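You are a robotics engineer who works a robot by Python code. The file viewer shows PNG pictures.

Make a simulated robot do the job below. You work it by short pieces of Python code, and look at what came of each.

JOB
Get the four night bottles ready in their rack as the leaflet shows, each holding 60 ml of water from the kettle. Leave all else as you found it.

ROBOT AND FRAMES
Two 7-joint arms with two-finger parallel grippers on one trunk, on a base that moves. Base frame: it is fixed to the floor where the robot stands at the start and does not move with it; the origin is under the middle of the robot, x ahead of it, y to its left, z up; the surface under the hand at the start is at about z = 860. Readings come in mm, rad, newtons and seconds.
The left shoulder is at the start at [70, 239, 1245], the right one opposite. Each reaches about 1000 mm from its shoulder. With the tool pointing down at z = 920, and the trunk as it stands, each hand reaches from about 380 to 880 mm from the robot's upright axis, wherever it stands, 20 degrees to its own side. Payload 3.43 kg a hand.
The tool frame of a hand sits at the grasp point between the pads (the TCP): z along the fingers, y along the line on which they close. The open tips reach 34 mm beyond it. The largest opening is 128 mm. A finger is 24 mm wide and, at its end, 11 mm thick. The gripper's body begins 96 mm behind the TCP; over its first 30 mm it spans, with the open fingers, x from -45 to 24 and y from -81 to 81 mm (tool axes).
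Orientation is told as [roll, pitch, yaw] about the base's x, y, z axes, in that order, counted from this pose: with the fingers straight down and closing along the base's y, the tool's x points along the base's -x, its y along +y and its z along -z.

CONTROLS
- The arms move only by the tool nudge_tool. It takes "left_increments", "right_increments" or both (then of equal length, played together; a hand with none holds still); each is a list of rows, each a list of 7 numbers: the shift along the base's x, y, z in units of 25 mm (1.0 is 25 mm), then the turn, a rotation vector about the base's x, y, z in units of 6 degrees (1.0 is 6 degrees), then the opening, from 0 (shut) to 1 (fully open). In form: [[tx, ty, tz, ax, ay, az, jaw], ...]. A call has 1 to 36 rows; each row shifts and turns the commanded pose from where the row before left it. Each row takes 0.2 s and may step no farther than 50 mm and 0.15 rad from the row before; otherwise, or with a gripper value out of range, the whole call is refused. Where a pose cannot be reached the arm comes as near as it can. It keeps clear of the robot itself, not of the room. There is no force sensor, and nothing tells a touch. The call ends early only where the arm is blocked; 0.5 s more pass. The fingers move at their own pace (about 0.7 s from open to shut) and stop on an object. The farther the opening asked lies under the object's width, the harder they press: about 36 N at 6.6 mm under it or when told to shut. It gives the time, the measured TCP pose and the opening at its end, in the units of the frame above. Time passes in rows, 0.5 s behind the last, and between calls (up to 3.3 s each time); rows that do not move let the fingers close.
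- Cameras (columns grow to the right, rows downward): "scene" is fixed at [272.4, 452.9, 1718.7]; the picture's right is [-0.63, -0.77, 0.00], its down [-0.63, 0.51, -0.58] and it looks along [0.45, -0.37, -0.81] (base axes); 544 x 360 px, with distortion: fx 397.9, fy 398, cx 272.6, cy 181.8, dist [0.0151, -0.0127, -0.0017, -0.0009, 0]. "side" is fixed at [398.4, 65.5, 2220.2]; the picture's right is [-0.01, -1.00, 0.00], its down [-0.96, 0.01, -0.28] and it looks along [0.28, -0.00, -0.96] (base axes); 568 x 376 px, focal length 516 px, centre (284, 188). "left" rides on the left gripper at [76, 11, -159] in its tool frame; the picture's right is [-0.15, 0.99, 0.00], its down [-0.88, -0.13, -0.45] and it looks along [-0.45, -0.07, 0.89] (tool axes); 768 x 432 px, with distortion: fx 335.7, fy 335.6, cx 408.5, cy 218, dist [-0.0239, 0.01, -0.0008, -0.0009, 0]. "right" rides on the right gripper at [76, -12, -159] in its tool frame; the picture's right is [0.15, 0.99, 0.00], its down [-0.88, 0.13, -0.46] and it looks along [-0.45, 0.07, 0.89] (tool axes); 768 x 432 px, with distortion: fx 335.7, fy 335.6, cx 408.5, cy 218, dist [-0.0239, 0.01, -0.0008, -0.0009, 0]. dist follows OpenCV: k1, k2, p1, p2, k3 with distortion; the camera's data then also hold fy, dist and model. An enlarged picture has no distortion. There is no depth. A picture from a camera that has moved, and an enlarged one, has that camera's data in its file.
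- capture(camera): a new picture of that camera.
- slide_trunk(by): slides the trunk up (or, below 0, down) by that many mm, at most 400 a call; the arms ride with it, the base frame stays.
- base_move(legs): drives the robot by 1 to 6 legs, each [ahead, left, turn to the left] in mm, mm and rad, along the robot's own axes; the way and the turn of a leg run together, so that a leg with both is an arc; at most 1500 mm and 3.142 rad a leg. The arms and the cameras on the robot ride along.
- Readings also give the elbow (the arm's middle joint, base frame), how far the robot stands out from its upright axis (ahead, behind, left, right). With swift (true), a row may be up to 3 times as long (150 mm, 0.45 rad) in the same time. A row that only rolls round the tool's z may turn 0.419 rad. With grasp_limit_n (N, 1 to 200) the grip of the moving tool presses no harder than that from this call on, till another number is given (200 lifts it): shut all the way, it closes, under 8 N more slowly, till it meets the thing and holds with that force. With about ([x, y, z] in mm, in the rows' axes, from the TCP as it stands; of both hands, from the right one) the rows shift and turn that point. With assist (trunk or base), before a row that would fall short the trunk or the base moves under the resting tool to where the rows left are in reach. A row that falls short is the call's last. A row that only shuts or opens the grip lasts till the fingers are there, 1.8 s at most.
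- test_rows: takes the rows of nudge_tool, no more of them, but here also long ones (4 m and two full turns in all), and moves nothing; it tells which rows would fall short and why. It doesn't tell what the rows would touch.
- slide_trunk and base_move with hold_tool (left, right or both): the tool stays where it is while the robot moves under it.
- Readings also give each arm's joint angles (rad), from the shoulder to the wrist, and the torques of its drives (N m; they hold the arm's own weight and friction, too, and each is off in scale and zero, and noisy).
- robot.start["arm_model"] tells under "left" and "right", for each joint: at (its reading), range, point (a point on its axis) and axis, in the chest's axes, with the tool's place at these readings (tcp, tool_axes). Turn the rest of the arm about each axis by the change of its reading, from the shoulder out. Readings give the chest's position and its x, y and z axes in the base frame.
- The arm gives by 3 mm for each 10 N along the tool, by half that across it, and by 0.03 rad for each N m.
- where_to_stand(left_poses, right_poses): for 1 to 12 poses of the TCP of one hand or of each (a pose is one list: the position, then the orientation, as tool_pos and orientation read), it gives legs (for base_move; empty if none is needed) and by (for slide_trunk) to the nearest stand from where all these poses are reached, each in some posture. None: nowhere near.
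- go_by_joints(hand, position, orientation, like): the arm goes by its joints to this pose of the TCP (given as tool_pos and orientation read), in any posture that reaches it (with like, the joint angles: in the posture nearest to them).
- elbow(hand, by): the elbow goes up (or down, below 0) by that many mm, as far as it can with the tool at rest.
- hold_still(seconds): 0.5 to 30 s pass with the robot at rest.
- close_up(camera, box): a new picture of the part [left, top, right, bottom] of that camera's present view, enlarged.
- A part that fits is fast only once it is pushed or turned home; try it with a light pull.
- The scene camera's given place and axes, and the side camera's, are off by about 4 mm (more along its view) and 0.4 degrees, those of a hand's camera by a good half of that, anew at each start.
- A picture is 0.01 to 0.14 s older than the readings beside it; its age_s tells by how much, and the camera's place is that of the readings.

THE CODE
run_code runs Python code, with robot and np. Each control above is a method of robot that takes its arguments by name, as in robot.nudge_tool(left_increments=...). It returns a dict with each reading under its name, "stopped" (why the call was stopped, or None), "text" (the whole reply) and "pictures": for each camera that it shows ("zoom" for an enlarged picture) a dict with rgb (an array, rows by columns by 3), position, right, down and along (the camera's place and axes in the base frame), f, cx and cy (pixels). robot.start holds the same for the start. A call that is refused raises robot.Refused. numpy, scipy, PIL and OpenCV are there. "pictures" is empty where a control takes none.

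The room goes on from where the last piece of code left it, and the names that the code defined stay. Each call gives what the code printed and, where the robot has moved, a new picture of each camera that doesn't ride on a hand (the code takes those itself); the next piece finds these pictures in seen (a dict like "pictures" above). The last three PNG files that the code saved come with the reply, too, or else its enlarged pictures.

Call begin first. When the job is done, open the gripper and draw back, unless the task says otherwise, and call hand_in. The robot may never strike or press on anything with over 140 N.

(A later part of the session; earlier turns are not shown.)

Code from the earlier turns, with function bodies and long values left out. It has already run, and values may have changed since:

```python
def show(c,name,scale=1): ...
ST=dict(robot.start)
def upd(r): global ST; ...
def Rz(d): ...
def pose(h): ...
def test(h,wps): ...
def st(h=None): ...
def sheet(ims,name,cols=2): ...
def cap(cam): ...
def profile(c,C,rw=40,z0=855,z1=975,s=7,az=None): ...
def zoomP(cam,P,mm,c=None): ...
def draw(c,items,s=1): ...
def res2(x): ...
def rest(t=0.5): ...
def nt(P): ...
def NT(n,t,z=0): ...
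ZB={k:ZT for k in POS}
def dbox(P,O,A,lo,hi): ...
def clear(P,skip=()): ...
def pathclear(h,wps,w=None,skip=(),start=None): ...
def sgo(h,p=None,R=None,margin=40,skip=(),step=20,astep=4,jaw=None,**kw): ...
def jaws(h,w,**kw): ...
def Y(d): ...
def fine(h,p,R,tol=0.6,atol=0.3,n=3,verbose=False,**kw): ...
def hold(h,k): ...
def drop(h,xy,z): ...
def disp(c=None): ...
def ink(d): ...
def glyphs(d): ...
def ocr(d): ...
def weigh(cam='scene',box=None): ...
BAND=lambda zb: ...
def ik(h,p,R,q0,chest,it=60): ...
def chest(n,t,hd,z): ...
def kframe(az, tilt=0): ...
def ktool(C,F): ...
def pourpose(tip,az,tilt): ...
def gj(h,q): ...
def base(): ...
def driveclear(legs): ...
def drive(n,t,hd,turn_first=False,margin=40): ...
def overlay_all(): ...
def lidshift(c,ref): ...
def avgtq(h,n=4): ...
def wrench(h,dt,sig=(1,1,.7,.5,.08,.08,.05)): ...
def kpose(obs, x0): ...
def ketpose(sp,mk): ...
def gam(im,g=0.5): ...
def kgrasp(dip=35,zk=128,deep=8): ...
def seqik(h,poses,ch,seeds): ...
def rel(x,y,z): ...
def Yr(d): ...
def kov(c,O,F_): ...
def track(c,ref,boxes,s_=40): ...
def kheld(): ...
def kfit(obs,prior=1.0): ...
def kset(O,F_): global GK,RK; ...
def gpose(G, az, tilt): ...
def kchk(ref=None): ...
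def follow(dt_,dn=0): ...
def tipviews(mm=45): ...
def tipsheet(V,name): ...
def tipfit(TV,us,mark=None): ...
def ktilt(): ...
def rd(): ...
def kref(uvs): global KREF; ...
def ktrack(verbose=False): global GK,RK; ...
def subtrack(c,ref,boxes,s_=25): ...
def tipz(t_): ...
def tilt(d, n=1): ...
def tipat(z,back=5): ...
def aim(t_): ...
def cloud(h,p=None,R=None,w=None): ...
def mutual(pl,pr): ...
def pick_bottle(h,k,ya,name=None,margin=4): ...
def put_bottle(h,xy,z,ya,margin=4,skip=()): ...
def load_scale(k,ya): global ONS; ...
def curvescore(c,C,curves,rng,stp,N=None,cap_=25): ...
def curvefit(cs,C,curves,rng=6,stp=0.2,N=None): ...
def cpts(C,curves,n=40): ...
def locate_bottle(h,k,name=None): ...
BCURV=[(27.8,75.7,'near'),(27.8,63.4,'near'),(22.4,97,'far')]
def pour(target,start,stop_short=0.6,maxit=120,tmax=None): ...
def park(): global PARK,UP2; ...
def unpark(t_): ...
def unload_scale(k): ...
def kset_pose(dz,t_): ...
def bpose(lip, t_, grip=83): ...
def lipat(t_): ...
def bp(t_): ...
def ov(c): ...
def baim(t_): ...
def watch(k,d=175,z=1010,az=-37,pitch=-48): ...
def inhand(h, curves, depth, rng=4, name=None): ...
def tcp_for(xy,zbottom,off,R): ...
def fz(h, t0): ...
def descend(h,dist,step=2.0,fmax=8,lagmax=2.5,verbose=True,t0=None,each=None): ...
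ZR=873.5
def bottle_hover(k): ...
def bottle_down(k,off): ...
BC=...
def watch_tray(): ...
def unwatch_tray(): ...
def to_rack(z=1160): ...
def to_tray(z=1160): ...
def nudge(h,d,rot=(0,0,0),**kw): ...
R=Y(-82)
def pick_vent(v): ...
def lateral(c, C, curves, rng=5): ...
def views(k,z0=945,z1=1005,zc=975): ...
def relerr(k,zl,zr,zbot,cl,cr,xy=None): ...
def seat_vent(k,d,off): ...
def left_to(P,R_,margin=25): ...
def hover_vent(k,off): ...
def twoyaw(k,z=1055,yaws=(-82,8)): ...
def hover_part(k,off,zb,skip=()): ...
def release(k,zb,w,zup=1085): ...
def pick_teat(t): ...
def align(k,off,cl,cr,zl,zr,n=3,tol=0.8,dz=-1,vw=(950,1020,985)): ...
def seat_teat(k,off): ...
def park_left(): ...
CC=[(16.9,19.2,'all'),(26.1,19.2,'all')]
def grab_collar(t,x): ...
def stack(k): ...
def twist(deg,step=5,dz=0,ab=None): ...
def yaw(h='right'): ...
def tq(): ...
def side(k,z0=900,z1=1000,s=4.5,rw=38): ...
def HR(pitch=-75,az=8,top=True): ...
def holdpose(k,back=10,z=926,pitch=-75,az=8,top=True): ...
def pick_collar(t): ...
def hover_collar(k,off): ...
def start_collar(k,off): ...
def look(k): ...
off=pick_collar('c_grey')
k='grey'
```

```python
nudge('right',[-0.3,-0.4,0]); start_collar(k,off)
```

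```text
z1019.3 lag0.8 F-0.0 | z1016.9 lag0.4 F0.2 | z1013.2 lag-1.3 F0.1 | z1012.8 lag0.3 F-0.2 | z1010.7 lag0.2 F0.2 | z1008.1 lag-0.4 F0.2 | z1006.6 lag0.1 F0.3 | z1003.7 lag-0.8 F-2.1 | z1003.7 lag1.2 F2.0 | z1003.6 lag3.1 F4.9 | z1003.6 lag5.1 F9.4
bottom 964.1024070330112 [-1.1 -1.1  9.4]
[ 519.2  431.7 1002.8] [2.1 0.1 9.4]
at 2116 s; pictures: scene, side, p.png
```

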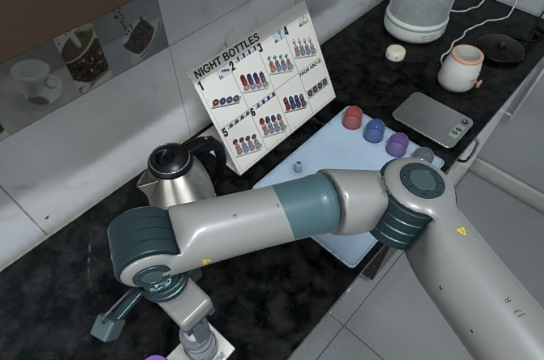

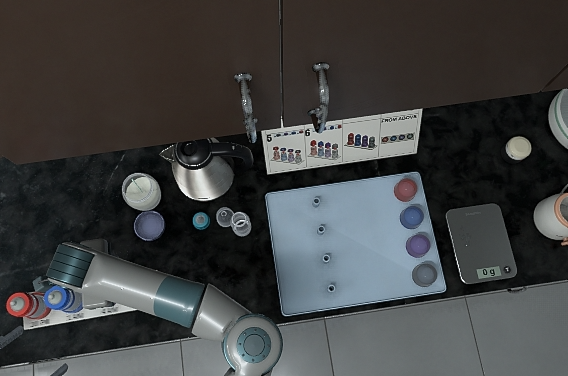

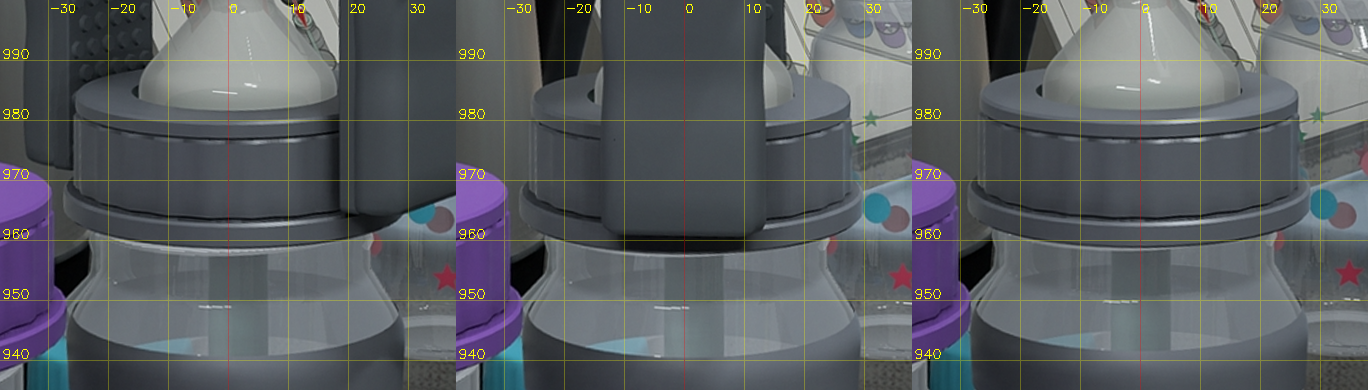

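```python
park_left(); b=nt(base()); sgo('right',NT(b[0]+570,b[1]-170,1150),Y(-82),margin=40)
drive(-300,490,8); b=nt(base())
Rm=HR(-72,8,False); Pm=NT(b[0]+600,b[1]+260,1010)
print(test('left',[(Pm,Rm)]))
sgo('left',Pm,Rm,margin=40); st()
for sgn in (1,-1): print(sgn,test('left',[(None,Rm@Rz(90*sgn)),(None,Rm@Rz(179.9*sgn))])[:150])
```

```text
base n,t [-299.9  493.6] hd 7.39 clear [('right:t0', 106), ('right:cupboard', 129)]
every row is in reach
left [ 193.5  790.1 1010.2] [ -0.5 -71.8   8.4] w 128.0 elb [-182.7, 1062.4, 1094.0] q [0.792, 1.007, -1.285, 2.391, -0.229, -1.349, 1.475]
right [ 222.2  353.8 1149.4] [ -0.1   0.1 -81.9] w 65.9 elb [122.1, 36.8, 1318.4] q [1.691, 0.641, -1.407, 1.859, -1.41, 1.765, -0.34]
1 every row is in reach
-1 every row is in reach
at 2128 s; pictures: scene, side
```

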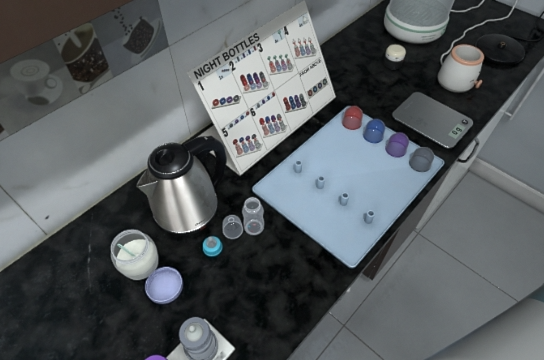

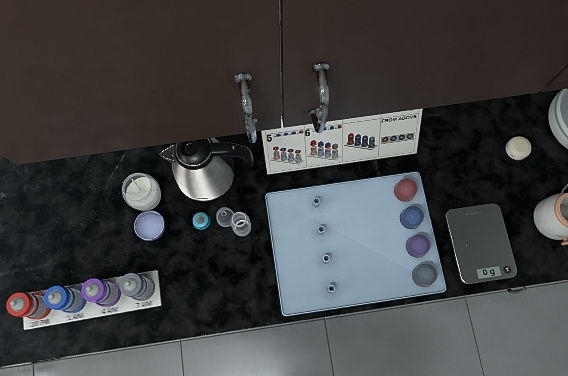

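```python
print({k_:v for k_,v in ST.items() if 'allow' in k_})
sgo('left',Pm,Rm@Rz(-90),margin=40,astep=8); sgo('left',Pm,Rm@Rz(-180),margin=40,astep=8,jaw=72/128.2); st()
RH=HR(-72,8,True)
def holdpose(k,back=10,z=926): return np.r_[BC[k],z]-RH[:,2]*back,RH
def left_wait():
    b=nt(base()); return sgo('left',NT(b[0]+565,b[1]+30,970),RH,margin=8,step=12)
Pw=NT(b[0]+565,b[1]+30,970); print(mutual((Pw,RH),pose('right')),test('left',[(Pw,RH)]))
left_wait(); st(); show(cap('left'),'l.png')
```

```text
{"left joints allow a turn about the tool's z of": [5.236, -3.142]}
left [ 194.6  789.7 1011.4] [   0.3   71.6 -171.5] w 72.4 elb [-246.9, 641.4, 854.0] q [0.101, -0.162, 0.208, 2.389, 0.119, -1.232, 2.878]
right [ 223.9  352.1 1149. ] [ -0.1   0.1 -81.9] w 65.9 elb [122.1, 36.8, 1318.4] q [1.691, 0.641, -1.408, 1.859, -1.41, 1.765, -0.342]
163 left hand would fall short: row 1 (row 1: the arm would meet the robot's body; short by 183.0 mm and 0.0 rad; another posture of the arm reaches the last pose; with assist the robot looks for a place from which the rows are in reach)
Traceback (most recent call last):
  File "code168", line 8, in <module>
    left_wait(); st(); show(cap('left'),'l.png')
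    ~~~~~~~~~^^
  File "code168", line 6, in left_wait
    b=nt(base()); return sgo('left',NT(b[0]+565,b[1]+30,970),RH,margin=8,step=12)
                         ~~~^^^^^^^^^^^^^^^^^^^^^^^^^^^^^^^^^^^^^^^^^^^^^^^^^^^^^
  File "code34", line 62, in sgo
    return go(h,p,R,step,astep,jaw,**kw)
  File "code9", line 8, in go
    if not t.startswith('every row'): raise RuntimeError('unreachable: '+t)
                                      ^^^^^^^^^^^^^^^^^^^^^^^^^^^^^^^^^^^^^
RuntimeError: unreachable: left hand would fall short: row 1 (row 1: the arm would meet the robot's body; short by 182.0 mm and 0.0 rad; another posture of the arm reaches the last pose; with assist the robot looks for a place from which the rows are in reach)
at 2135 s; pictures: scene, side
```

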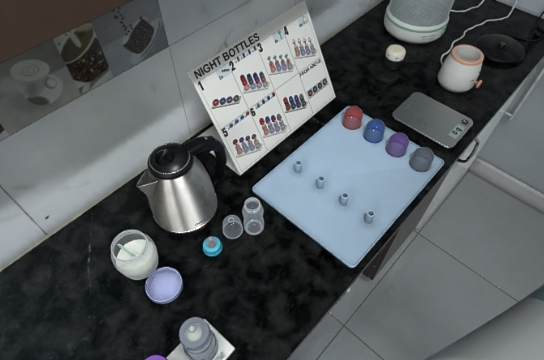

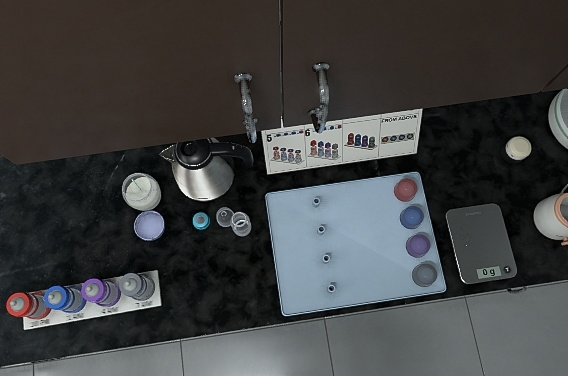

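```python
for a in (-90,0): sgo('left',Pm,Rm@Rz(a),margin=40,astep=8)
st()
r=upd(robot.elbow(hand='left',by=180)); st()
for a in (90,180): sgo('left',Pm,Rm@Rz(a),margin=40,astep=8)
st(); print(mutual((Pw,RH),pose('right')),test('left',[(Pw,RH)]))
```

```text
left [ 192.5  788.4 1009.5] [ -0.1 -71.8   7.9] w 72.4 elb [-235.3, 1014.4, 993.5] q [0.36, 0.836, -0.723, 2.391, -0.185, -1.272, 1.094]
right [ 223.5  353.9 1149.4] [ -0.1   0.1 -81.9] w 65.9 elb [122.1, 36.8, 1318.4] q [1.689, 0.641, -1.408, 1.859, -1.412, 1.763, -0.342]
left [ 192.8  788.9 1009.7] [ -0.2 -72.    8. ] w 72.4 elb [-136.4, 1069.2, 1168.6] q [1.199, 1.012, -1.789, 2.395, -0.248, -1.414, 1.733]
right [ 223.7  353.9 1149.3] [ -0.1   0.1 -81.9] w 65.9 elb [122.1, 36.8, 1318.4] q [1.693, 0.641, -1.407, 1.859, -1.408, 1.766, -0.34]
left [ 194.7  787.5 1008.9] [   0.1   71.9 -171.8] w 72.4 elb [-96.9, 1054.4, 1224.5] q [1.485, 0.942, -2.145, 2.396, -0.239, -1.473, -1.204]
right [ 223.   354.  1149.8] [ -0.1   0.1 -81.9] w 65.9 elb [123.8, 36.5, 1314.8] q [1.695, 0.641, -1.407, 1.859, -1.407, 1.768, -0.34]
162 every row is in reach
at 2151 s; pictures: scene, side
```

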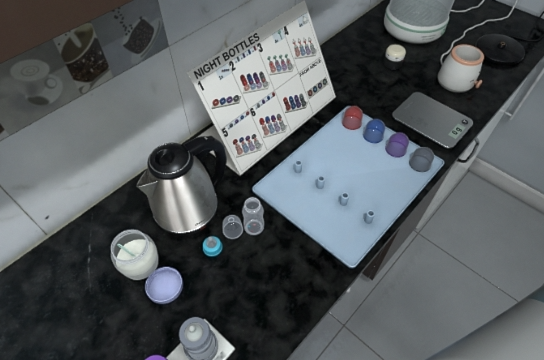

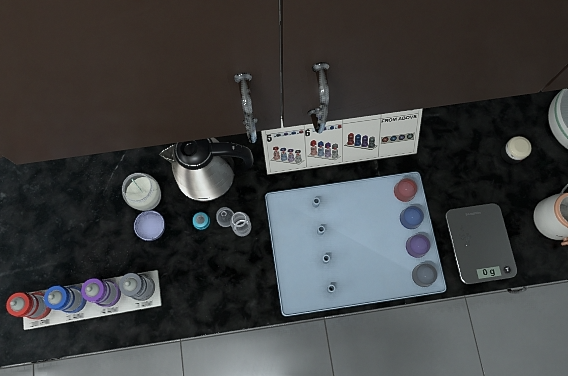

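```python
left_wait(); st()
k='red'; tk=nt(BC[k])[1]
drive(-200,tk-30,8); drive(-130,tk-30,8,margin=30); st()
rest(); c=cap('left'); show(draw(c,cpts([*BC[k],ZR],BCURV[:2]),1.3),'l.png')
P,_=holdpose(k); Pp,_=holdpose(k,90)
print(test('left',[(Pp,RH),(P,RH)]),pathclear('left',[(Pp,RH),(P,RH)],70,('b_'+k,)))
```

```text
left [188.5 555.3 972.3] [  -0.2   71.9 -172.6] w 72.4 elb [51.9, 841.6, 1125.1] q [1.257, 0.304, -1.988, 2.241, -0.131, -1.965, -1.22]
right [ 223.   352.6 1149. ] [ -0.1   0.1 -81.9] w 65.9 elb [121.6, 37.5, 1318.0] q [1.691, 0.641, -1.407, 1.861, -1.408, 1.765, -0.34]
base n,t [-197.7  592.3] hd 7.39 clear [('left:counter', 98), ('left:c_red', 145)]
base n,t [-132.4  587.3] hd 7.51 clear [('left:c_red', 79), ('left:b_red', 81)]
left [340.5 672.1 972.4] [  -0.3   72.  -172.6] w 72.4 elb [204.0, 961.6, 1125.5] q [1.257, 0.302, -1.988, 2.241, -0.131, -1.967, -1.22]
right [ 375.1  469.  1150.4] [  0.    0.2 -81.8] w 65.9 elb [278.5, 153.4, 1315.4] q [1.693, 0.641, -1.407, 1.862, -1.408, 1.765, -0.339]
every row is in reach [('ring_red', 11.0), ('b_blue', 12.9), ('v3', 13.0), ('ring_blue', 14.8)]
at 2161 s; pictures: scene, side, l.png
```

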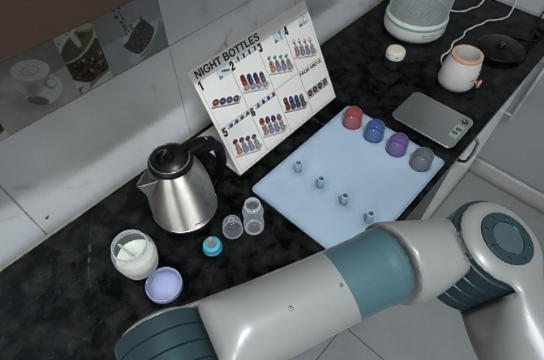

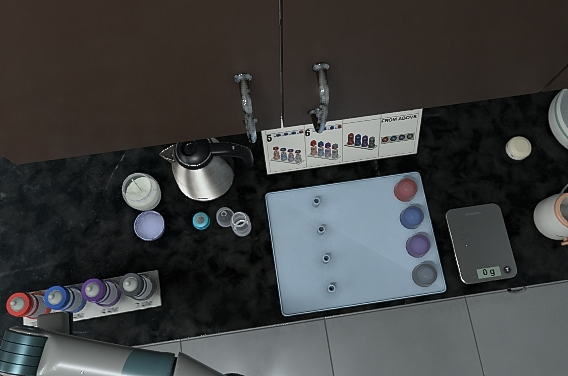

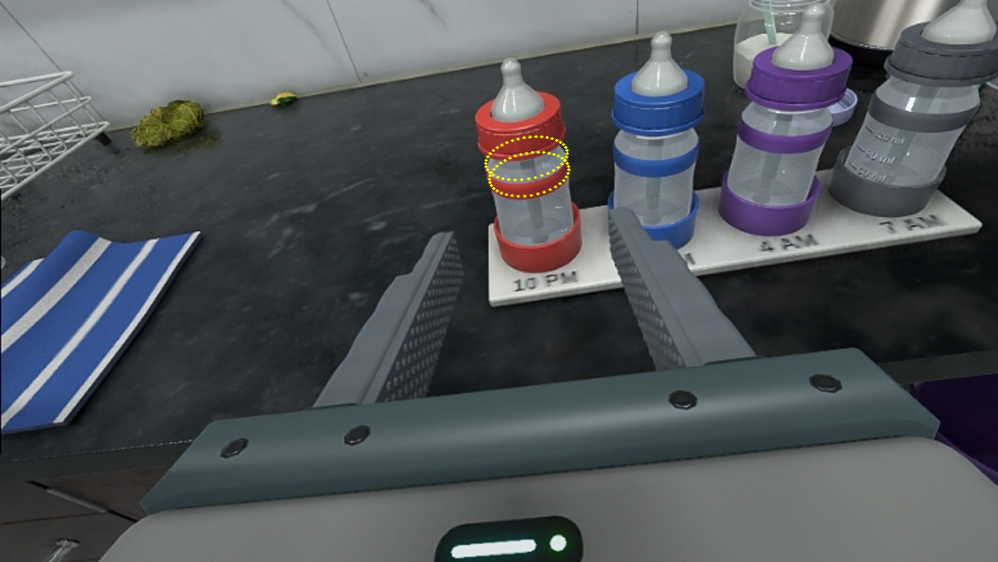

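```python
r=upd(robot.elbow(hand='left',by=-110)); st()
def left_pre(k):
    Pp,_=holdpose(k,85); sgo('left',Pp,RH,margin=8,step=10,jaw=72/128.2); fine('left',Pp,RH,tol=1.5,atol=.6,n=2); rest()
    zl=zoomP('left',[*BC[k],945],60); e,lat,q_=lateral(zl,[*BC[k],ZR],BCURV[:2]+[(28,90.5,'near'),(26.1,109.7,'all')],4); print('lateral',e.round(2),round(lat,1),q_)
    return zl,e,lat
zl,e,lat=left_pre(k); st()
show(draw(zl,cpts([*(BC[k]+e*lat),ZR],BCURV[:2]+[(26.1,109.7,'all')]),1.3),'l.png')
```

```text
left [341.8 672.8 972.6] [  -0.6   71.8 -172.7] w 72.4 elb [132.5, 976.9, 1019.5] q [0.918, 0.379, -1.616, 2.239, -0.372, -1.864, -1.635]
right [ 376.4  470.9 1148.9] [ -0.1   0.2 -81.8] w 65.9 elb [278.5, 153.4, 1315.4] q [1.691, 0.641, -1.408, 1.861, -1.41, 1.763, -0.34]
lateral [ 0.19 -0.98] -0.7 0.95
left [397.6 682.7 951.7] [   0.7   72.1 -171.4] w 72.4 elb [133.2, 984.3, 1027.1] q [0.935, 0.398, -1.585, 2.08, -0.337, -1.688, -1.588]
right [ 376.6  470.8 1148.7] [ -0.1   0.2 -81.8] w 65.9 elb [278.5, 153.4, 1315.4] q [1.691, 0.641, -1.408, 1.861, -1.41, 1.765, -0.34]
at 2165 s; pictures: scene, side, l.png
```

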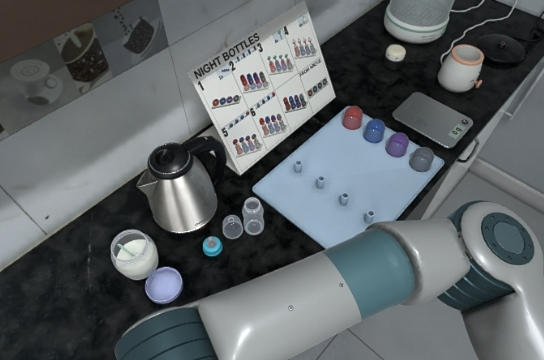

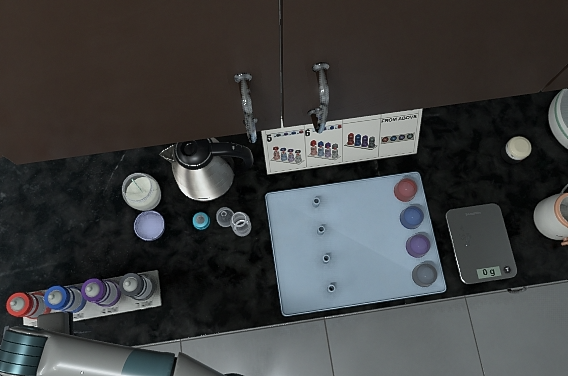

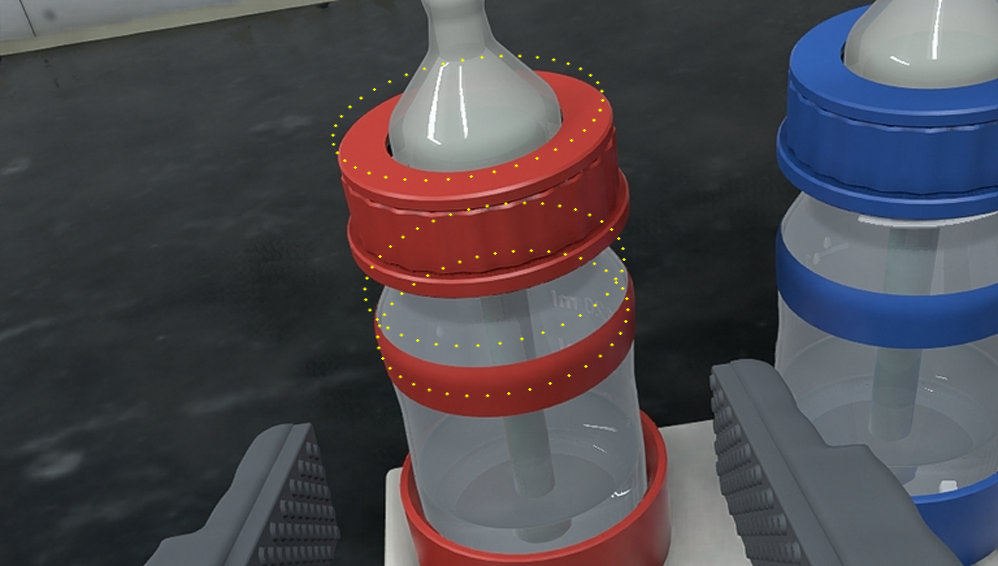

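```python
P,_=holdpose(k,10,925)
sgo('left',P,RH,margin=6,skip=stack(k),step=8); print(fine('left',P,RH,tol=1.5,atol=.6,n=2))
print(mutual(pose('left'),(np.r_[BC[k],1070],Y(-82))),[(ya,mutual(pose('left'),(np.r_[BC[k],997],Y(ya)))) for ya in (60,30,8,-30,-82,-120,-172,-200,-240)])
sgo('right',[*BC[k],1150],R,margin=40); sgo('right',[*BC[k],1070],R,margin=15,step=12); rest()
zr=zoomP('right',[*BC[k],960],60); show(draw(zr,cpts([*BC[k],ZR],BCURV[:2])+cpts([*BC[k],964],CC),1.3),'r.png'); show(cap('left'),'l.png',1.3); st()
```

```text
(array([-0.305,  0.403,  1.29 ]), array([-0.206, -0.065, -0.194]))
75 [(60, 17), (30, 17), (8, 22), (-30, 17), (-82, 28), (-120, 17), (-172, 22), (-200, 17), (-240, 18)]
left [468.4 692.5 928.1] [  -0.4   71.8 -172.5] w 72.4 elb [140.8, 979.9, 1035.1] q [0.963, 0.384, -1.553, 1.862, -0.29, -1.487, -1.559]
right [ 476.2  693.5 1071.4] [  0.3   0.2 -82.3] w 65.9 elb [313.5, 388.9, 1284.9] q [1.604, 0.073, -1.501, 1.131, -1.576, 1.639, -0.518]
at 2174 s; pictures: scene, side, r.png, l.png
```

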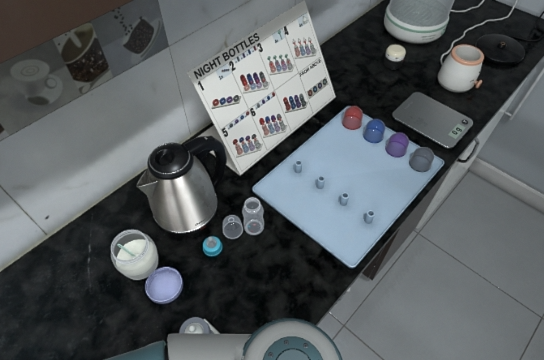

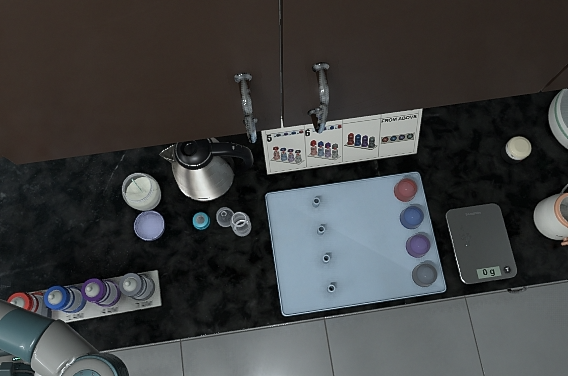

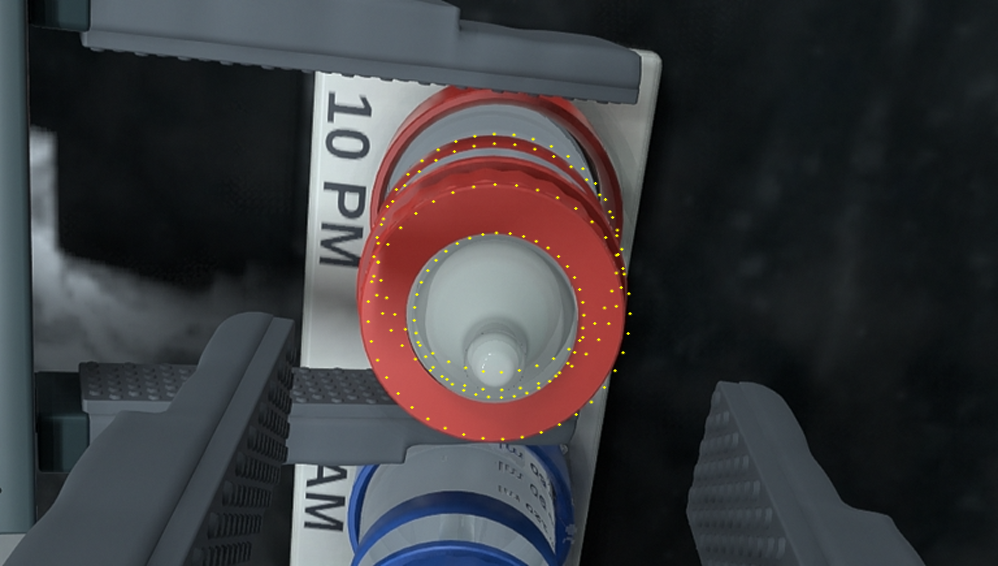

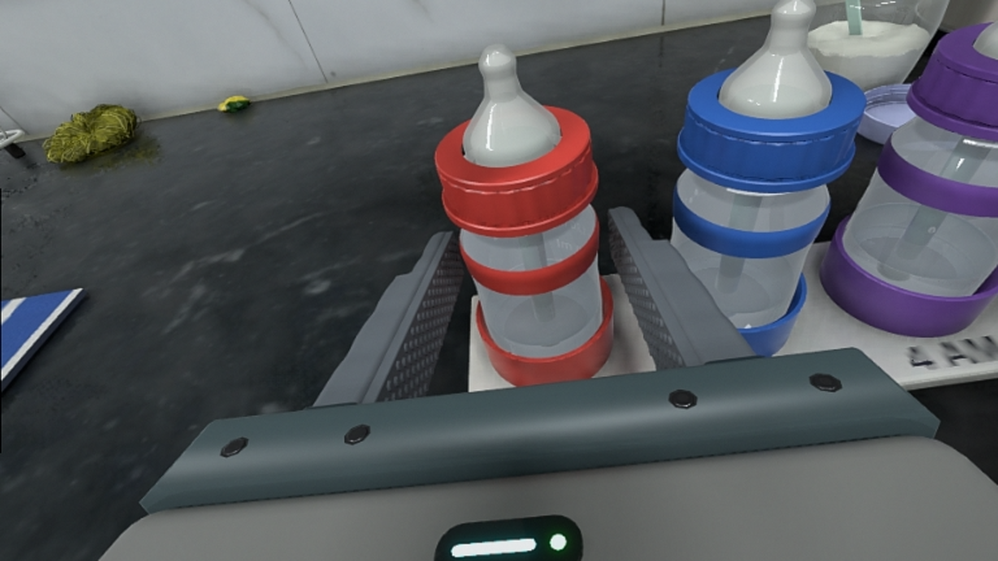

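```python
CCF=[(16.9,19.2,'all'),(26.1,19.2,'all'),(28,3,'front')]
def collar_xy(k,zb):
    rest(); zr=zoomP('right',[*BC[k],zb+15],45); x,q_=curvefit([zr],[*BC[k],zb],CCF,5,0.1); return x,q_,zr
x0,q0,_=collar_xy(k,964)
jaws('left',0,grasp_limit_n=8); rest(); x1,q1,_=collar_xy(k,964); print(x0-BC[k],q0,x1-x0,q1,ST['left_grip_width'])
jaws('left',0,grasp_limit_n=45); rest(); x2,q2,zr=collar_xy(k,964); print(x2-x0,q2,ST['left_grip_width'],pose('left')[0])
show(draw(zr,cpts([*x2,964],CC),1.2),'r.png'); show(cap('left'),'l.png',1.3)
```

```text
[-1.1 -0.9] 0.34 [ 0.3 -0.8] 0.31 55.2
[ 0.6 -0.9] 0.31 55.1 [468.6 691.4 927.5]
at 2179 s; pictures: scene, side, r.png, l.png
```

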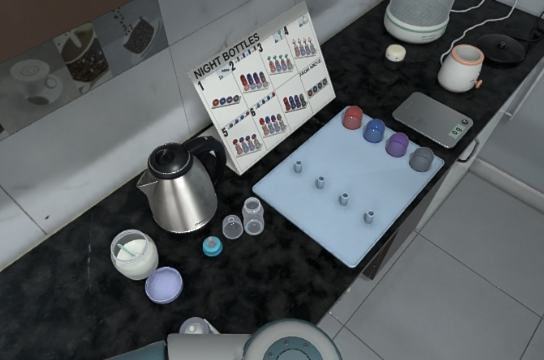

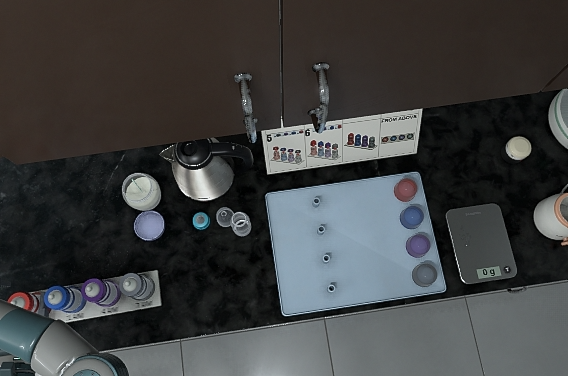

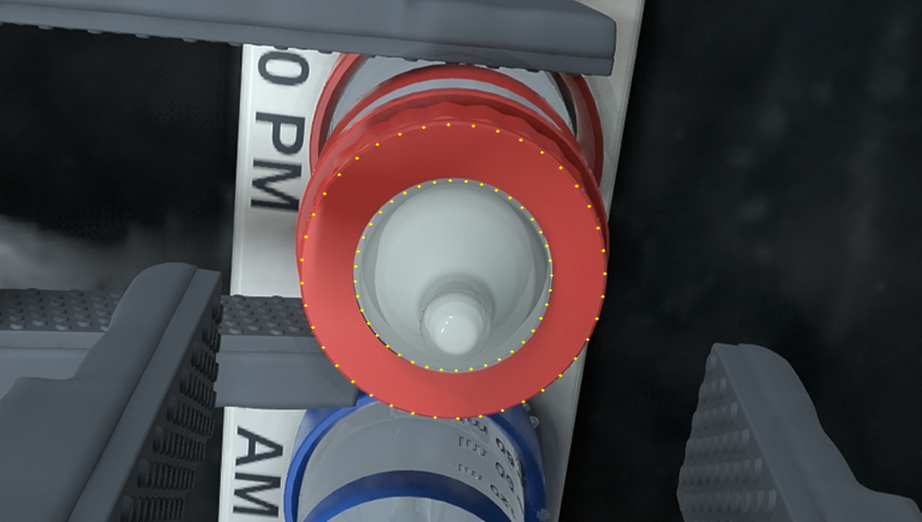

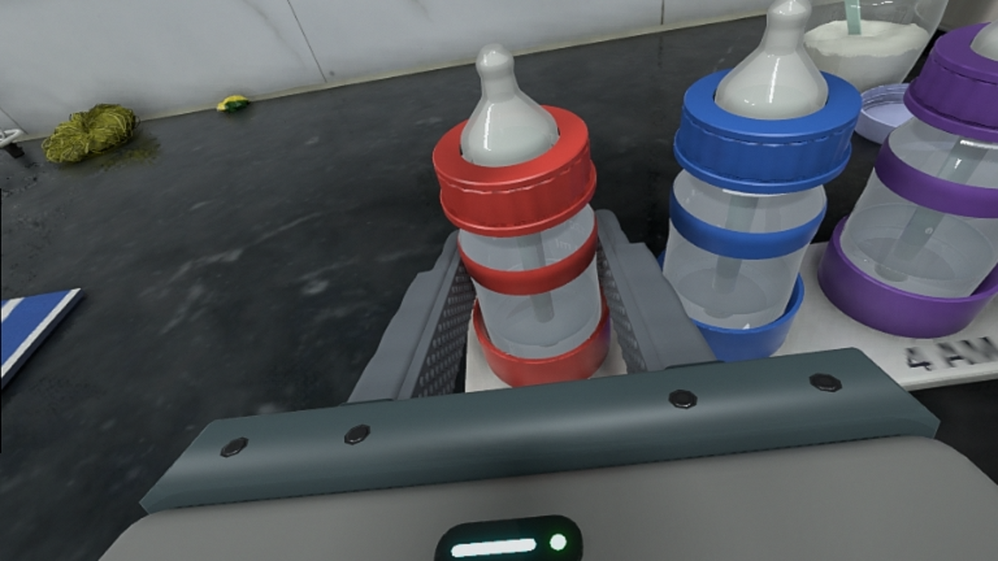

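```python
def collar_axis(k,zb):
    # from yaw -82 now, ends at yaw +8
    A=[];b=[]
    for ya in(-82,8):
        sgo('right',[*BC[k],1062],Y(ya),margin=8,astep=10,skip=stack(k)); rest(); zr=zoomP('right',[*BC[k],zb+15],45)
        e,lat,q_=lateral(zr,[*BC[k],zb],CCF,5); A.append(e); b.append(lat); print(ya,e.round(2),round(lat,1),q_)
    return BC[k]+np.linalg.solve(np.array(A),np.array(b))
def grip_collar(xy,ya,z,force=30):
    T=np.r_[xy,z]; sgo('right',[*xy,z+25],Y(ya),margin=3,step=10,astep=10,skip=stack(k)); fine('right',np.r_[xy,z+25],Y(ya),tol=1.3,atol=.6,n=2)
    sgo('right',T,Y(ya),margin=3,step=6,skip=stack(k)); print(fine('right',T,Y(ya),tol=1.5,atol=.6,n=1))
    rest(); t0=np.array(ST['right_joint torques'])
    jaws('right',0,grasp_limit_n=force); rest(); print('w',ST['right_grip_width'],pose('right')[0],'F',fz('right',t0).round(1),'q7',ST['right_joint angles'][6]); return t0
ax=collar_axis(k,964); print(ax-BC[k])
t0=grip_collar(ax,30,1003); show(cap('left'),'l.png',1.3)
```

```text
-82 [-0.97 -0.26] 0.2 0.34
8 [ 0.31 -0.95] 1.3 0.42
[ 0.119 -1.292]
(array([-1.068,  0.535,  0.4  ]), array([-0.015,  0.256,  0.149]))
w 52.2 [ 478.7  692.2 1003.7] F [-0.9  2.8  0.3] q7 -2.485
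at 2190 s; pictures: scene, side, l.png
```

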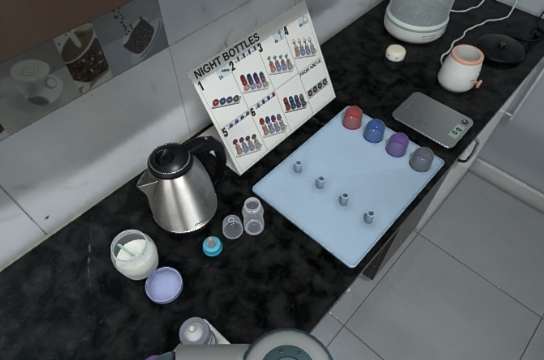

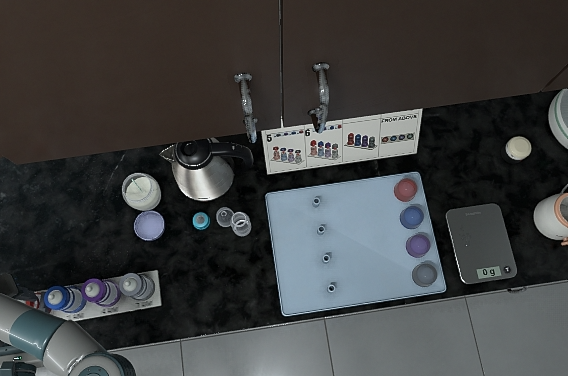

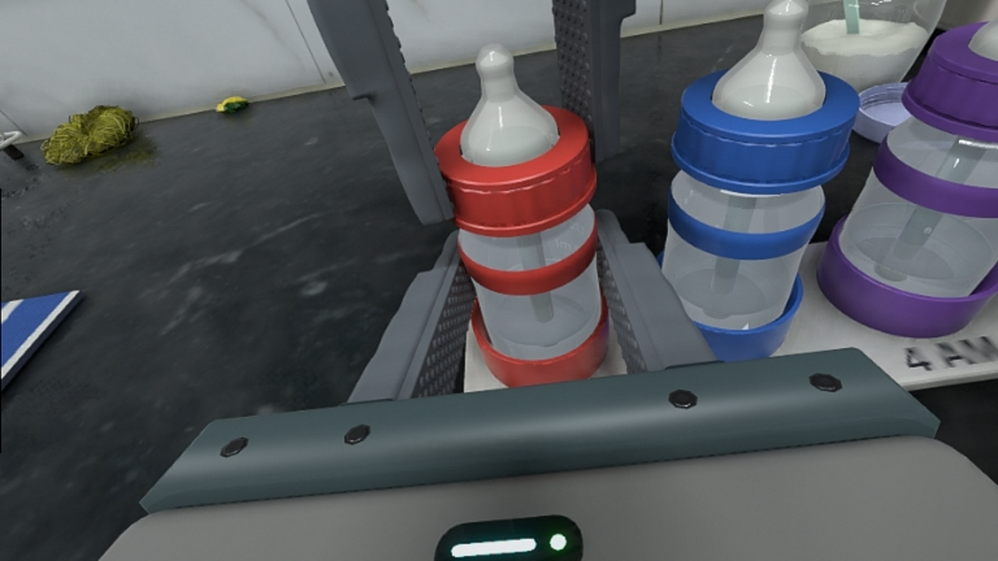

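```python
def uyaw():
    q7=ST['right_joint angles'][6]; y=yaw(); g=30-np.degrees(q7+2.485); return y+360*round((g-y)/360)
def screw(to,t0,stepdeg=10,pitch=4.2,tmax=0.6,verbose=True):
    log=[]; y0=uyaw(); cmd=y0; hit_=False
    while cmd-stepdeg>=to-2:
        twist(-stepdeg,5,dz=-pitch*stepdeg/360); cmd-=stepdeg
        tau=ST['right_joint torques'][6]; f=fz('right',t0)
        log.append(f"{uyaw():.0f}({uyaw()-cmd:+.1f}) z{pose('right')[0][2]:.1f} T{tau:.2f} F{f[0]:.0f},{f[1]:.0f},{f[2]:.0f}")
        if tau>tmax or np.linalg.norm(f)>22: hit_=True; break
    if verbose: print(' | '.join(log))
    return hit_
def lz(k): rest(); return zoomP('left',[*BC[k],958],48)['rgb']
a=lz(k); nudge('right',[0,0,-1]); h_=screw(-240,t0); print(h_); sheet([a,lz(k)],'p.png',2)
```

```text
20(+0.2) z1003.5 T0.18 F-1,1,3 | 10(-0.2) z1003.4 T0.16 F-1,3,2 | 0(+0.1) z1003.3 T0.18 F-1,1,3 | -10(+0.2) z1003.2 T0.16 F-2,0,3 | -20(+0.1) z1002.6 T0.16 F-2,1,5 | -30(+0.0) z1002.5 T0.23 F-2,2,3 | -40(+0.2) z1002.3 T0.09 F-1,2,3 | -50(-0.1) z1002.3 T0.15 F-2,1,3 | -60(+0.0) z1002.1 T0.19 F-3,1,5 | -70(+0.1) z1002.1 T0.18 F-4,1,5 | -80(+0.1) z1002.0 T0.16 F-4,0,6 | -90(-0.1) z1001.8 T0.11 F-5,1,6 | -100(-0.1) z1001.7 T0.14 F-6,0,6 | -110(-0.1) z1001.7 T0.18 F-6,1,6 | -120(-0.0) z1001.5 T0.19 F-6,1,7 | -130(+0.3) z1001.2 T0.16 F-4,2,6 | -140(-0.2) z1001.1 T0.15 F-6,1,8 | -150(+0.1) z1001.0 T0.19 F-7,-0,8 | -160(+0.1) z1000.9 T0.18 F-7,2,8 | -170(+0.2) z1001.3 T0.17 F-7,4,8 | -179(+0.4) z1001.1 T0.20 F-7,4,8 | -190(+0.0) z1001.0 T0.18 F-6,2,8 | -200(-0.1) z1000.9 T0.17 F-6,4,7 | -210(+0.3) z999.9 T0.17 F-6,4,7 | -220(+0.2) z999.8 T0.17 F-6,4,8 | -230(+0.3) z999.7 T0.19 F-6,4,8 | -240(-0.2) z999.5 T0.14 F-3,4,8
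False
at 2217 s; pictures: scene, side, p.png
```

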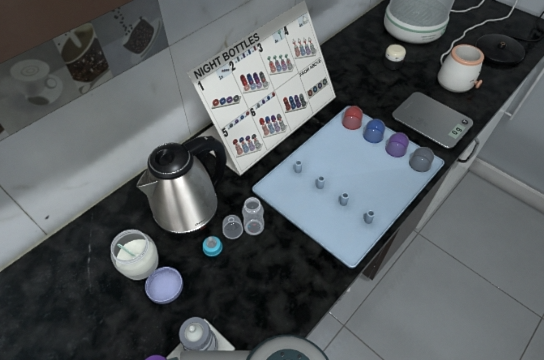

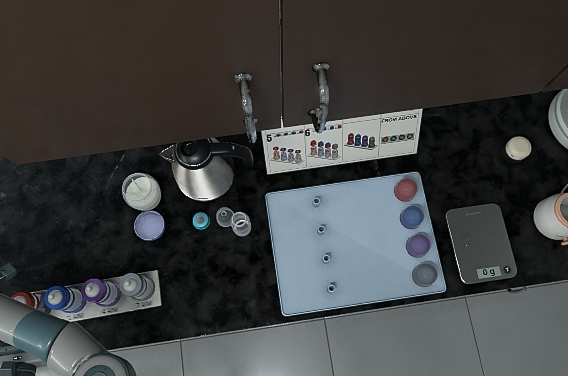

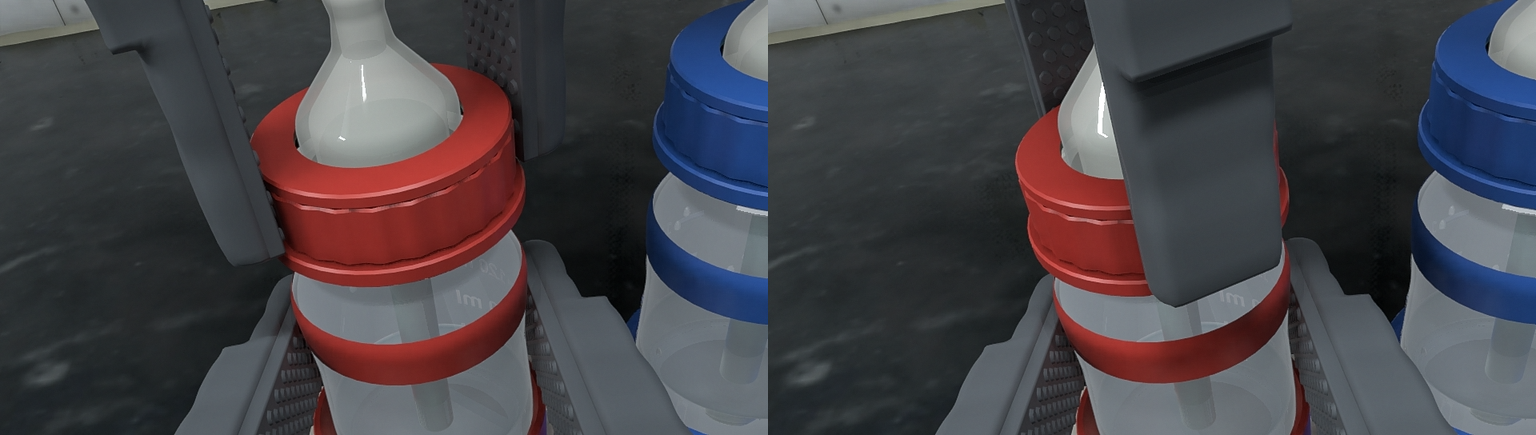

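```python
def regrip(force=30,shift=(0,0),back=270):
    nudge('right',[0,0,1.5]); jaws('right',66); nudge('right',[shift[0],shift[1],0])
    twist(30-uyaw() if back is None else back,15); rest(); t0=np.array(ST['right_joint torques'])
    im=lz(k)
    jaws('right',0,grasp_limit_n=force); rest(); print('w',ST['right_grip_width'],pose('right')[0],'F',fz('right',t0).round(1),uyaw()); return t0,im
t0,a=regrip(25,(-0.7,0.3))
nudge('right',[0,0,-1]); h_=screw(-240,t0,pitch=3.8); print(h_); sheet([a,lz(k)],'p.png',2)
```

```text
w 55.4 [477.5 690.6 997.3] F [-3.1  1.7  1.1] 30.02298846485514
20(+0.2) z997.2 T0.19 F-5,2,3 | 10(+0.1) z997.1 T0.18 F-4,2,3 | 0(+0.1) z997.0 T0.07 F-3,2,3 | -10(+0.4) z996.9 T0.11 F-3,2,3 | -20(+0.0) z996.8 T0.16 F-4,2,1 | -30(+0.4) z998.4 T0.16 F-3,1,2 | -40(+0.3) z996.4 T0.18 F-3,2,3 | -50(+0.1) z996.3 T0.17 F-4,1,3 | -60(+0.3) z996.2 T0.15 F-4,1,1 | -70(-0.0) z997.4 T0.17 F-5,2,1 | -80(+0.0) z996.3 T0.17 F-4,0,3 | -90(+0.1) z996.1 T0.14 F-2,2,5 | -100(+0.3) z996.1 T0.18 F-1,2,5 | -110(+0.1) z996.0 T0.19 F-3,1,5 | -120(+0.1) z995.8 T0.19 F-1,2,5 | -130(+0.4) z995.8 T0.15 F-2,3,4 | -140(+0.1) z995.8 T0.18 F-5,2,5 | -149(+0.6) z995.7 T0.14 F-4,2,5 | -159(+0.5) z995.6 T0.32 F-3,3,4 | -169(+1.2) z995.5 T0.45 F-5,1,7 | -180(+0.2) z995.2 T0.27 F-3,2,4 | -188(+1.6) z994.3 T0.92 F-3,0,5
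True
at 2247 s; pictures: scene, side, p.png
```

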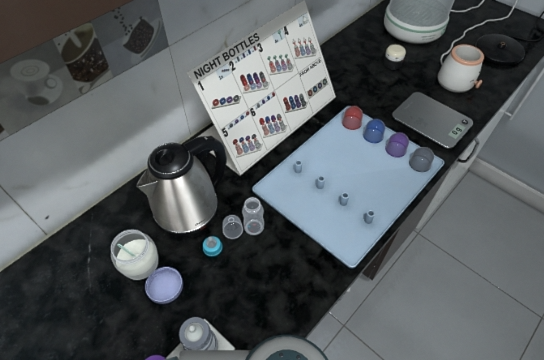

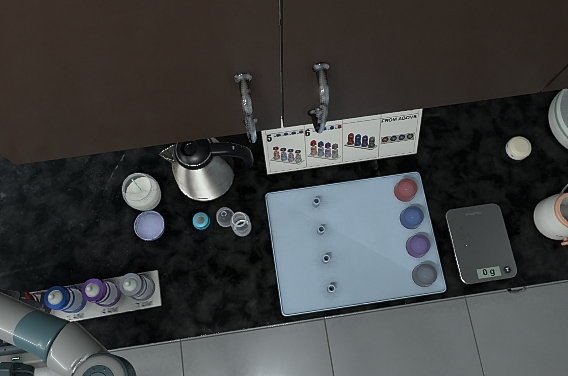

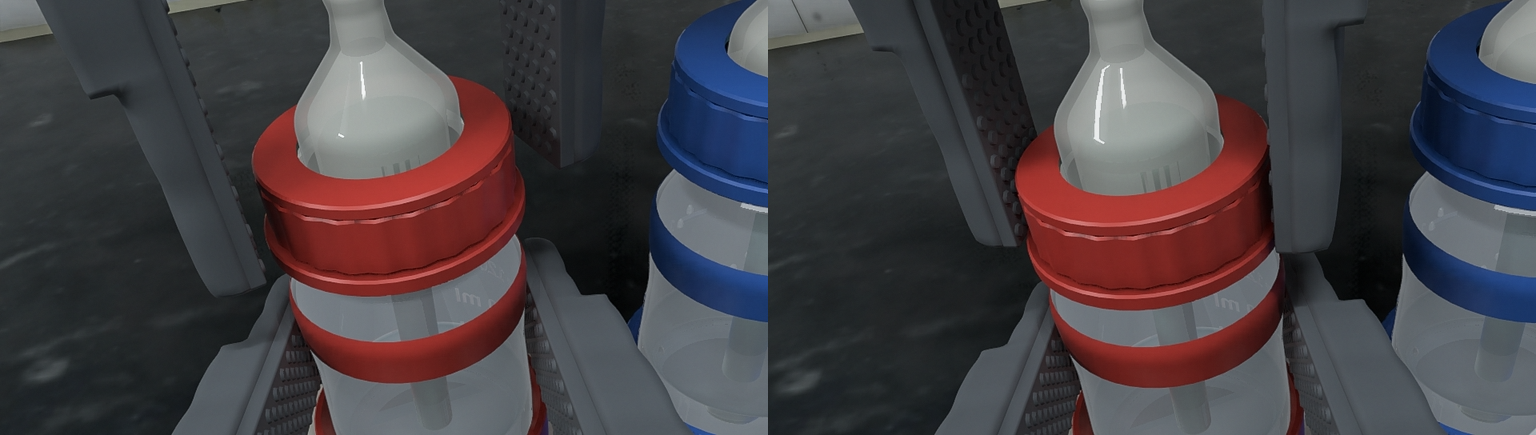

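```python
ims=[lz(k)]
for i in range(2):
    twist(-3,3); print(round(uyaw(),1),tq(),np.round(ST['left_joint torques'],2))
    if ST['right_joint torques'][6]>1.2: break
ims.append(lz(k)); twist(2,2); print(round(uyaw(),1),tq()); sheet(ims,'p.png',2)
```

```text
-191.6 [29.26  1.45  7.38  0.37 -0.51 -0.47  0.83] [16.2  -0.56  5.73  7.31 -1.35 -0.89  0.36]
-194.5 [29.3   0.36  7.45  1.14 -0.04 -0.4   0.96] [16.22 -0.48  5.38  6.78 -1.7  -0.82  0.5 ]
-193.6 [28.96  1.06  7.02  0.61 -0.21  0.39  0.3 ]
at 2250 s; pictures: scene, side, p.png
```

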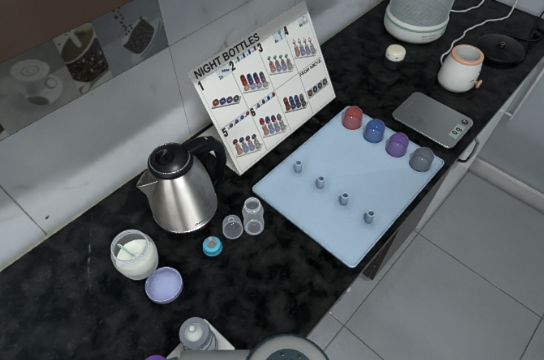

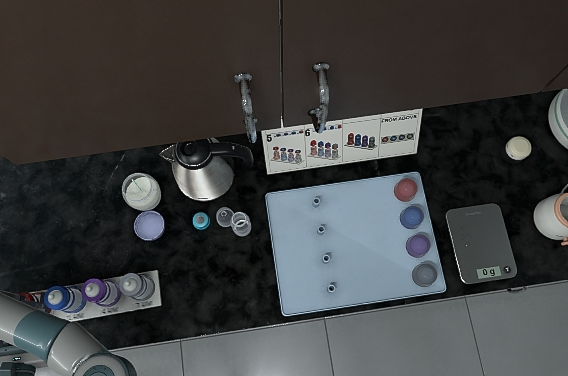

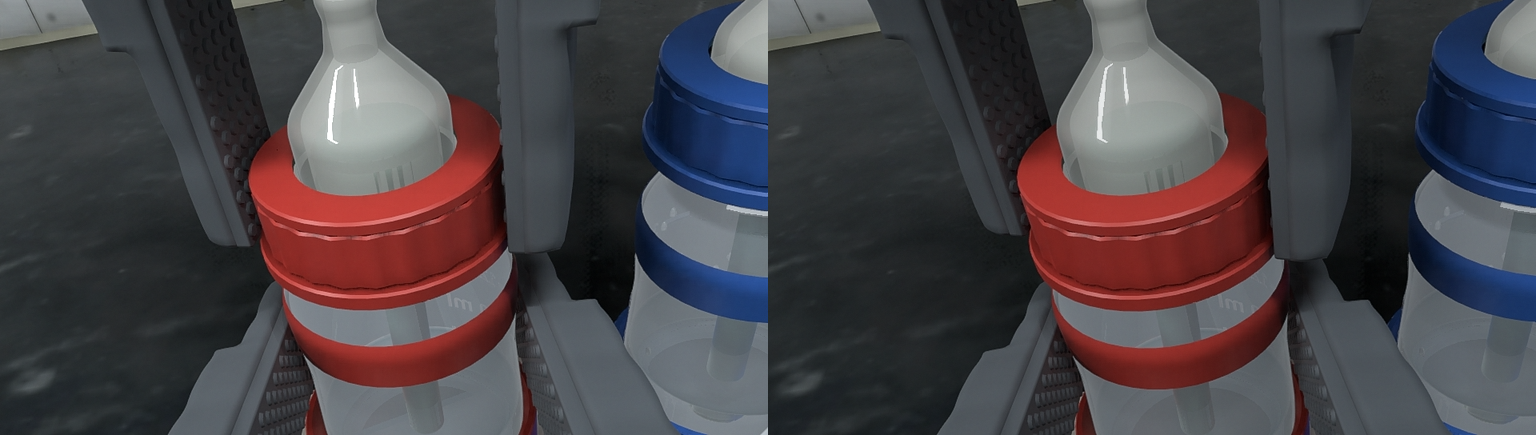

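```python
def finish_collar(k):
    nudge('right',[0,0,1.5]); jaws('right',66); rest()
    p,R_=pose('right'); sgo('right',[p[0],p[1],1070],R_,margin=-1,skip=stack(k),step=10)
    twist(-82-uyaw(),15)
    jaws('left',72); rest()
    Pp,_=holdpose(k,85); sgo('left',Pp,RH,margin=2,skip=stack(k),step=8); rest()
    ZB['c_'+k]=958.6
    zl=zoomP('left',[*BC[k],955],65); show(profile(zl,BC[k],42,895,1020,6),'p.png')
    x,q_,zr=collar_xy(k,958.6); print('collar at',(x-BC[k]).round(1),q_); show(draw(zr,cpts([*x,958.6],CC),1.2),'r.png')
finish_collar(k)
```

```text
collar at [ 0.5 -1.9] 0.58
at 2261 s; pictures: scene, side, p.png, r.png
```

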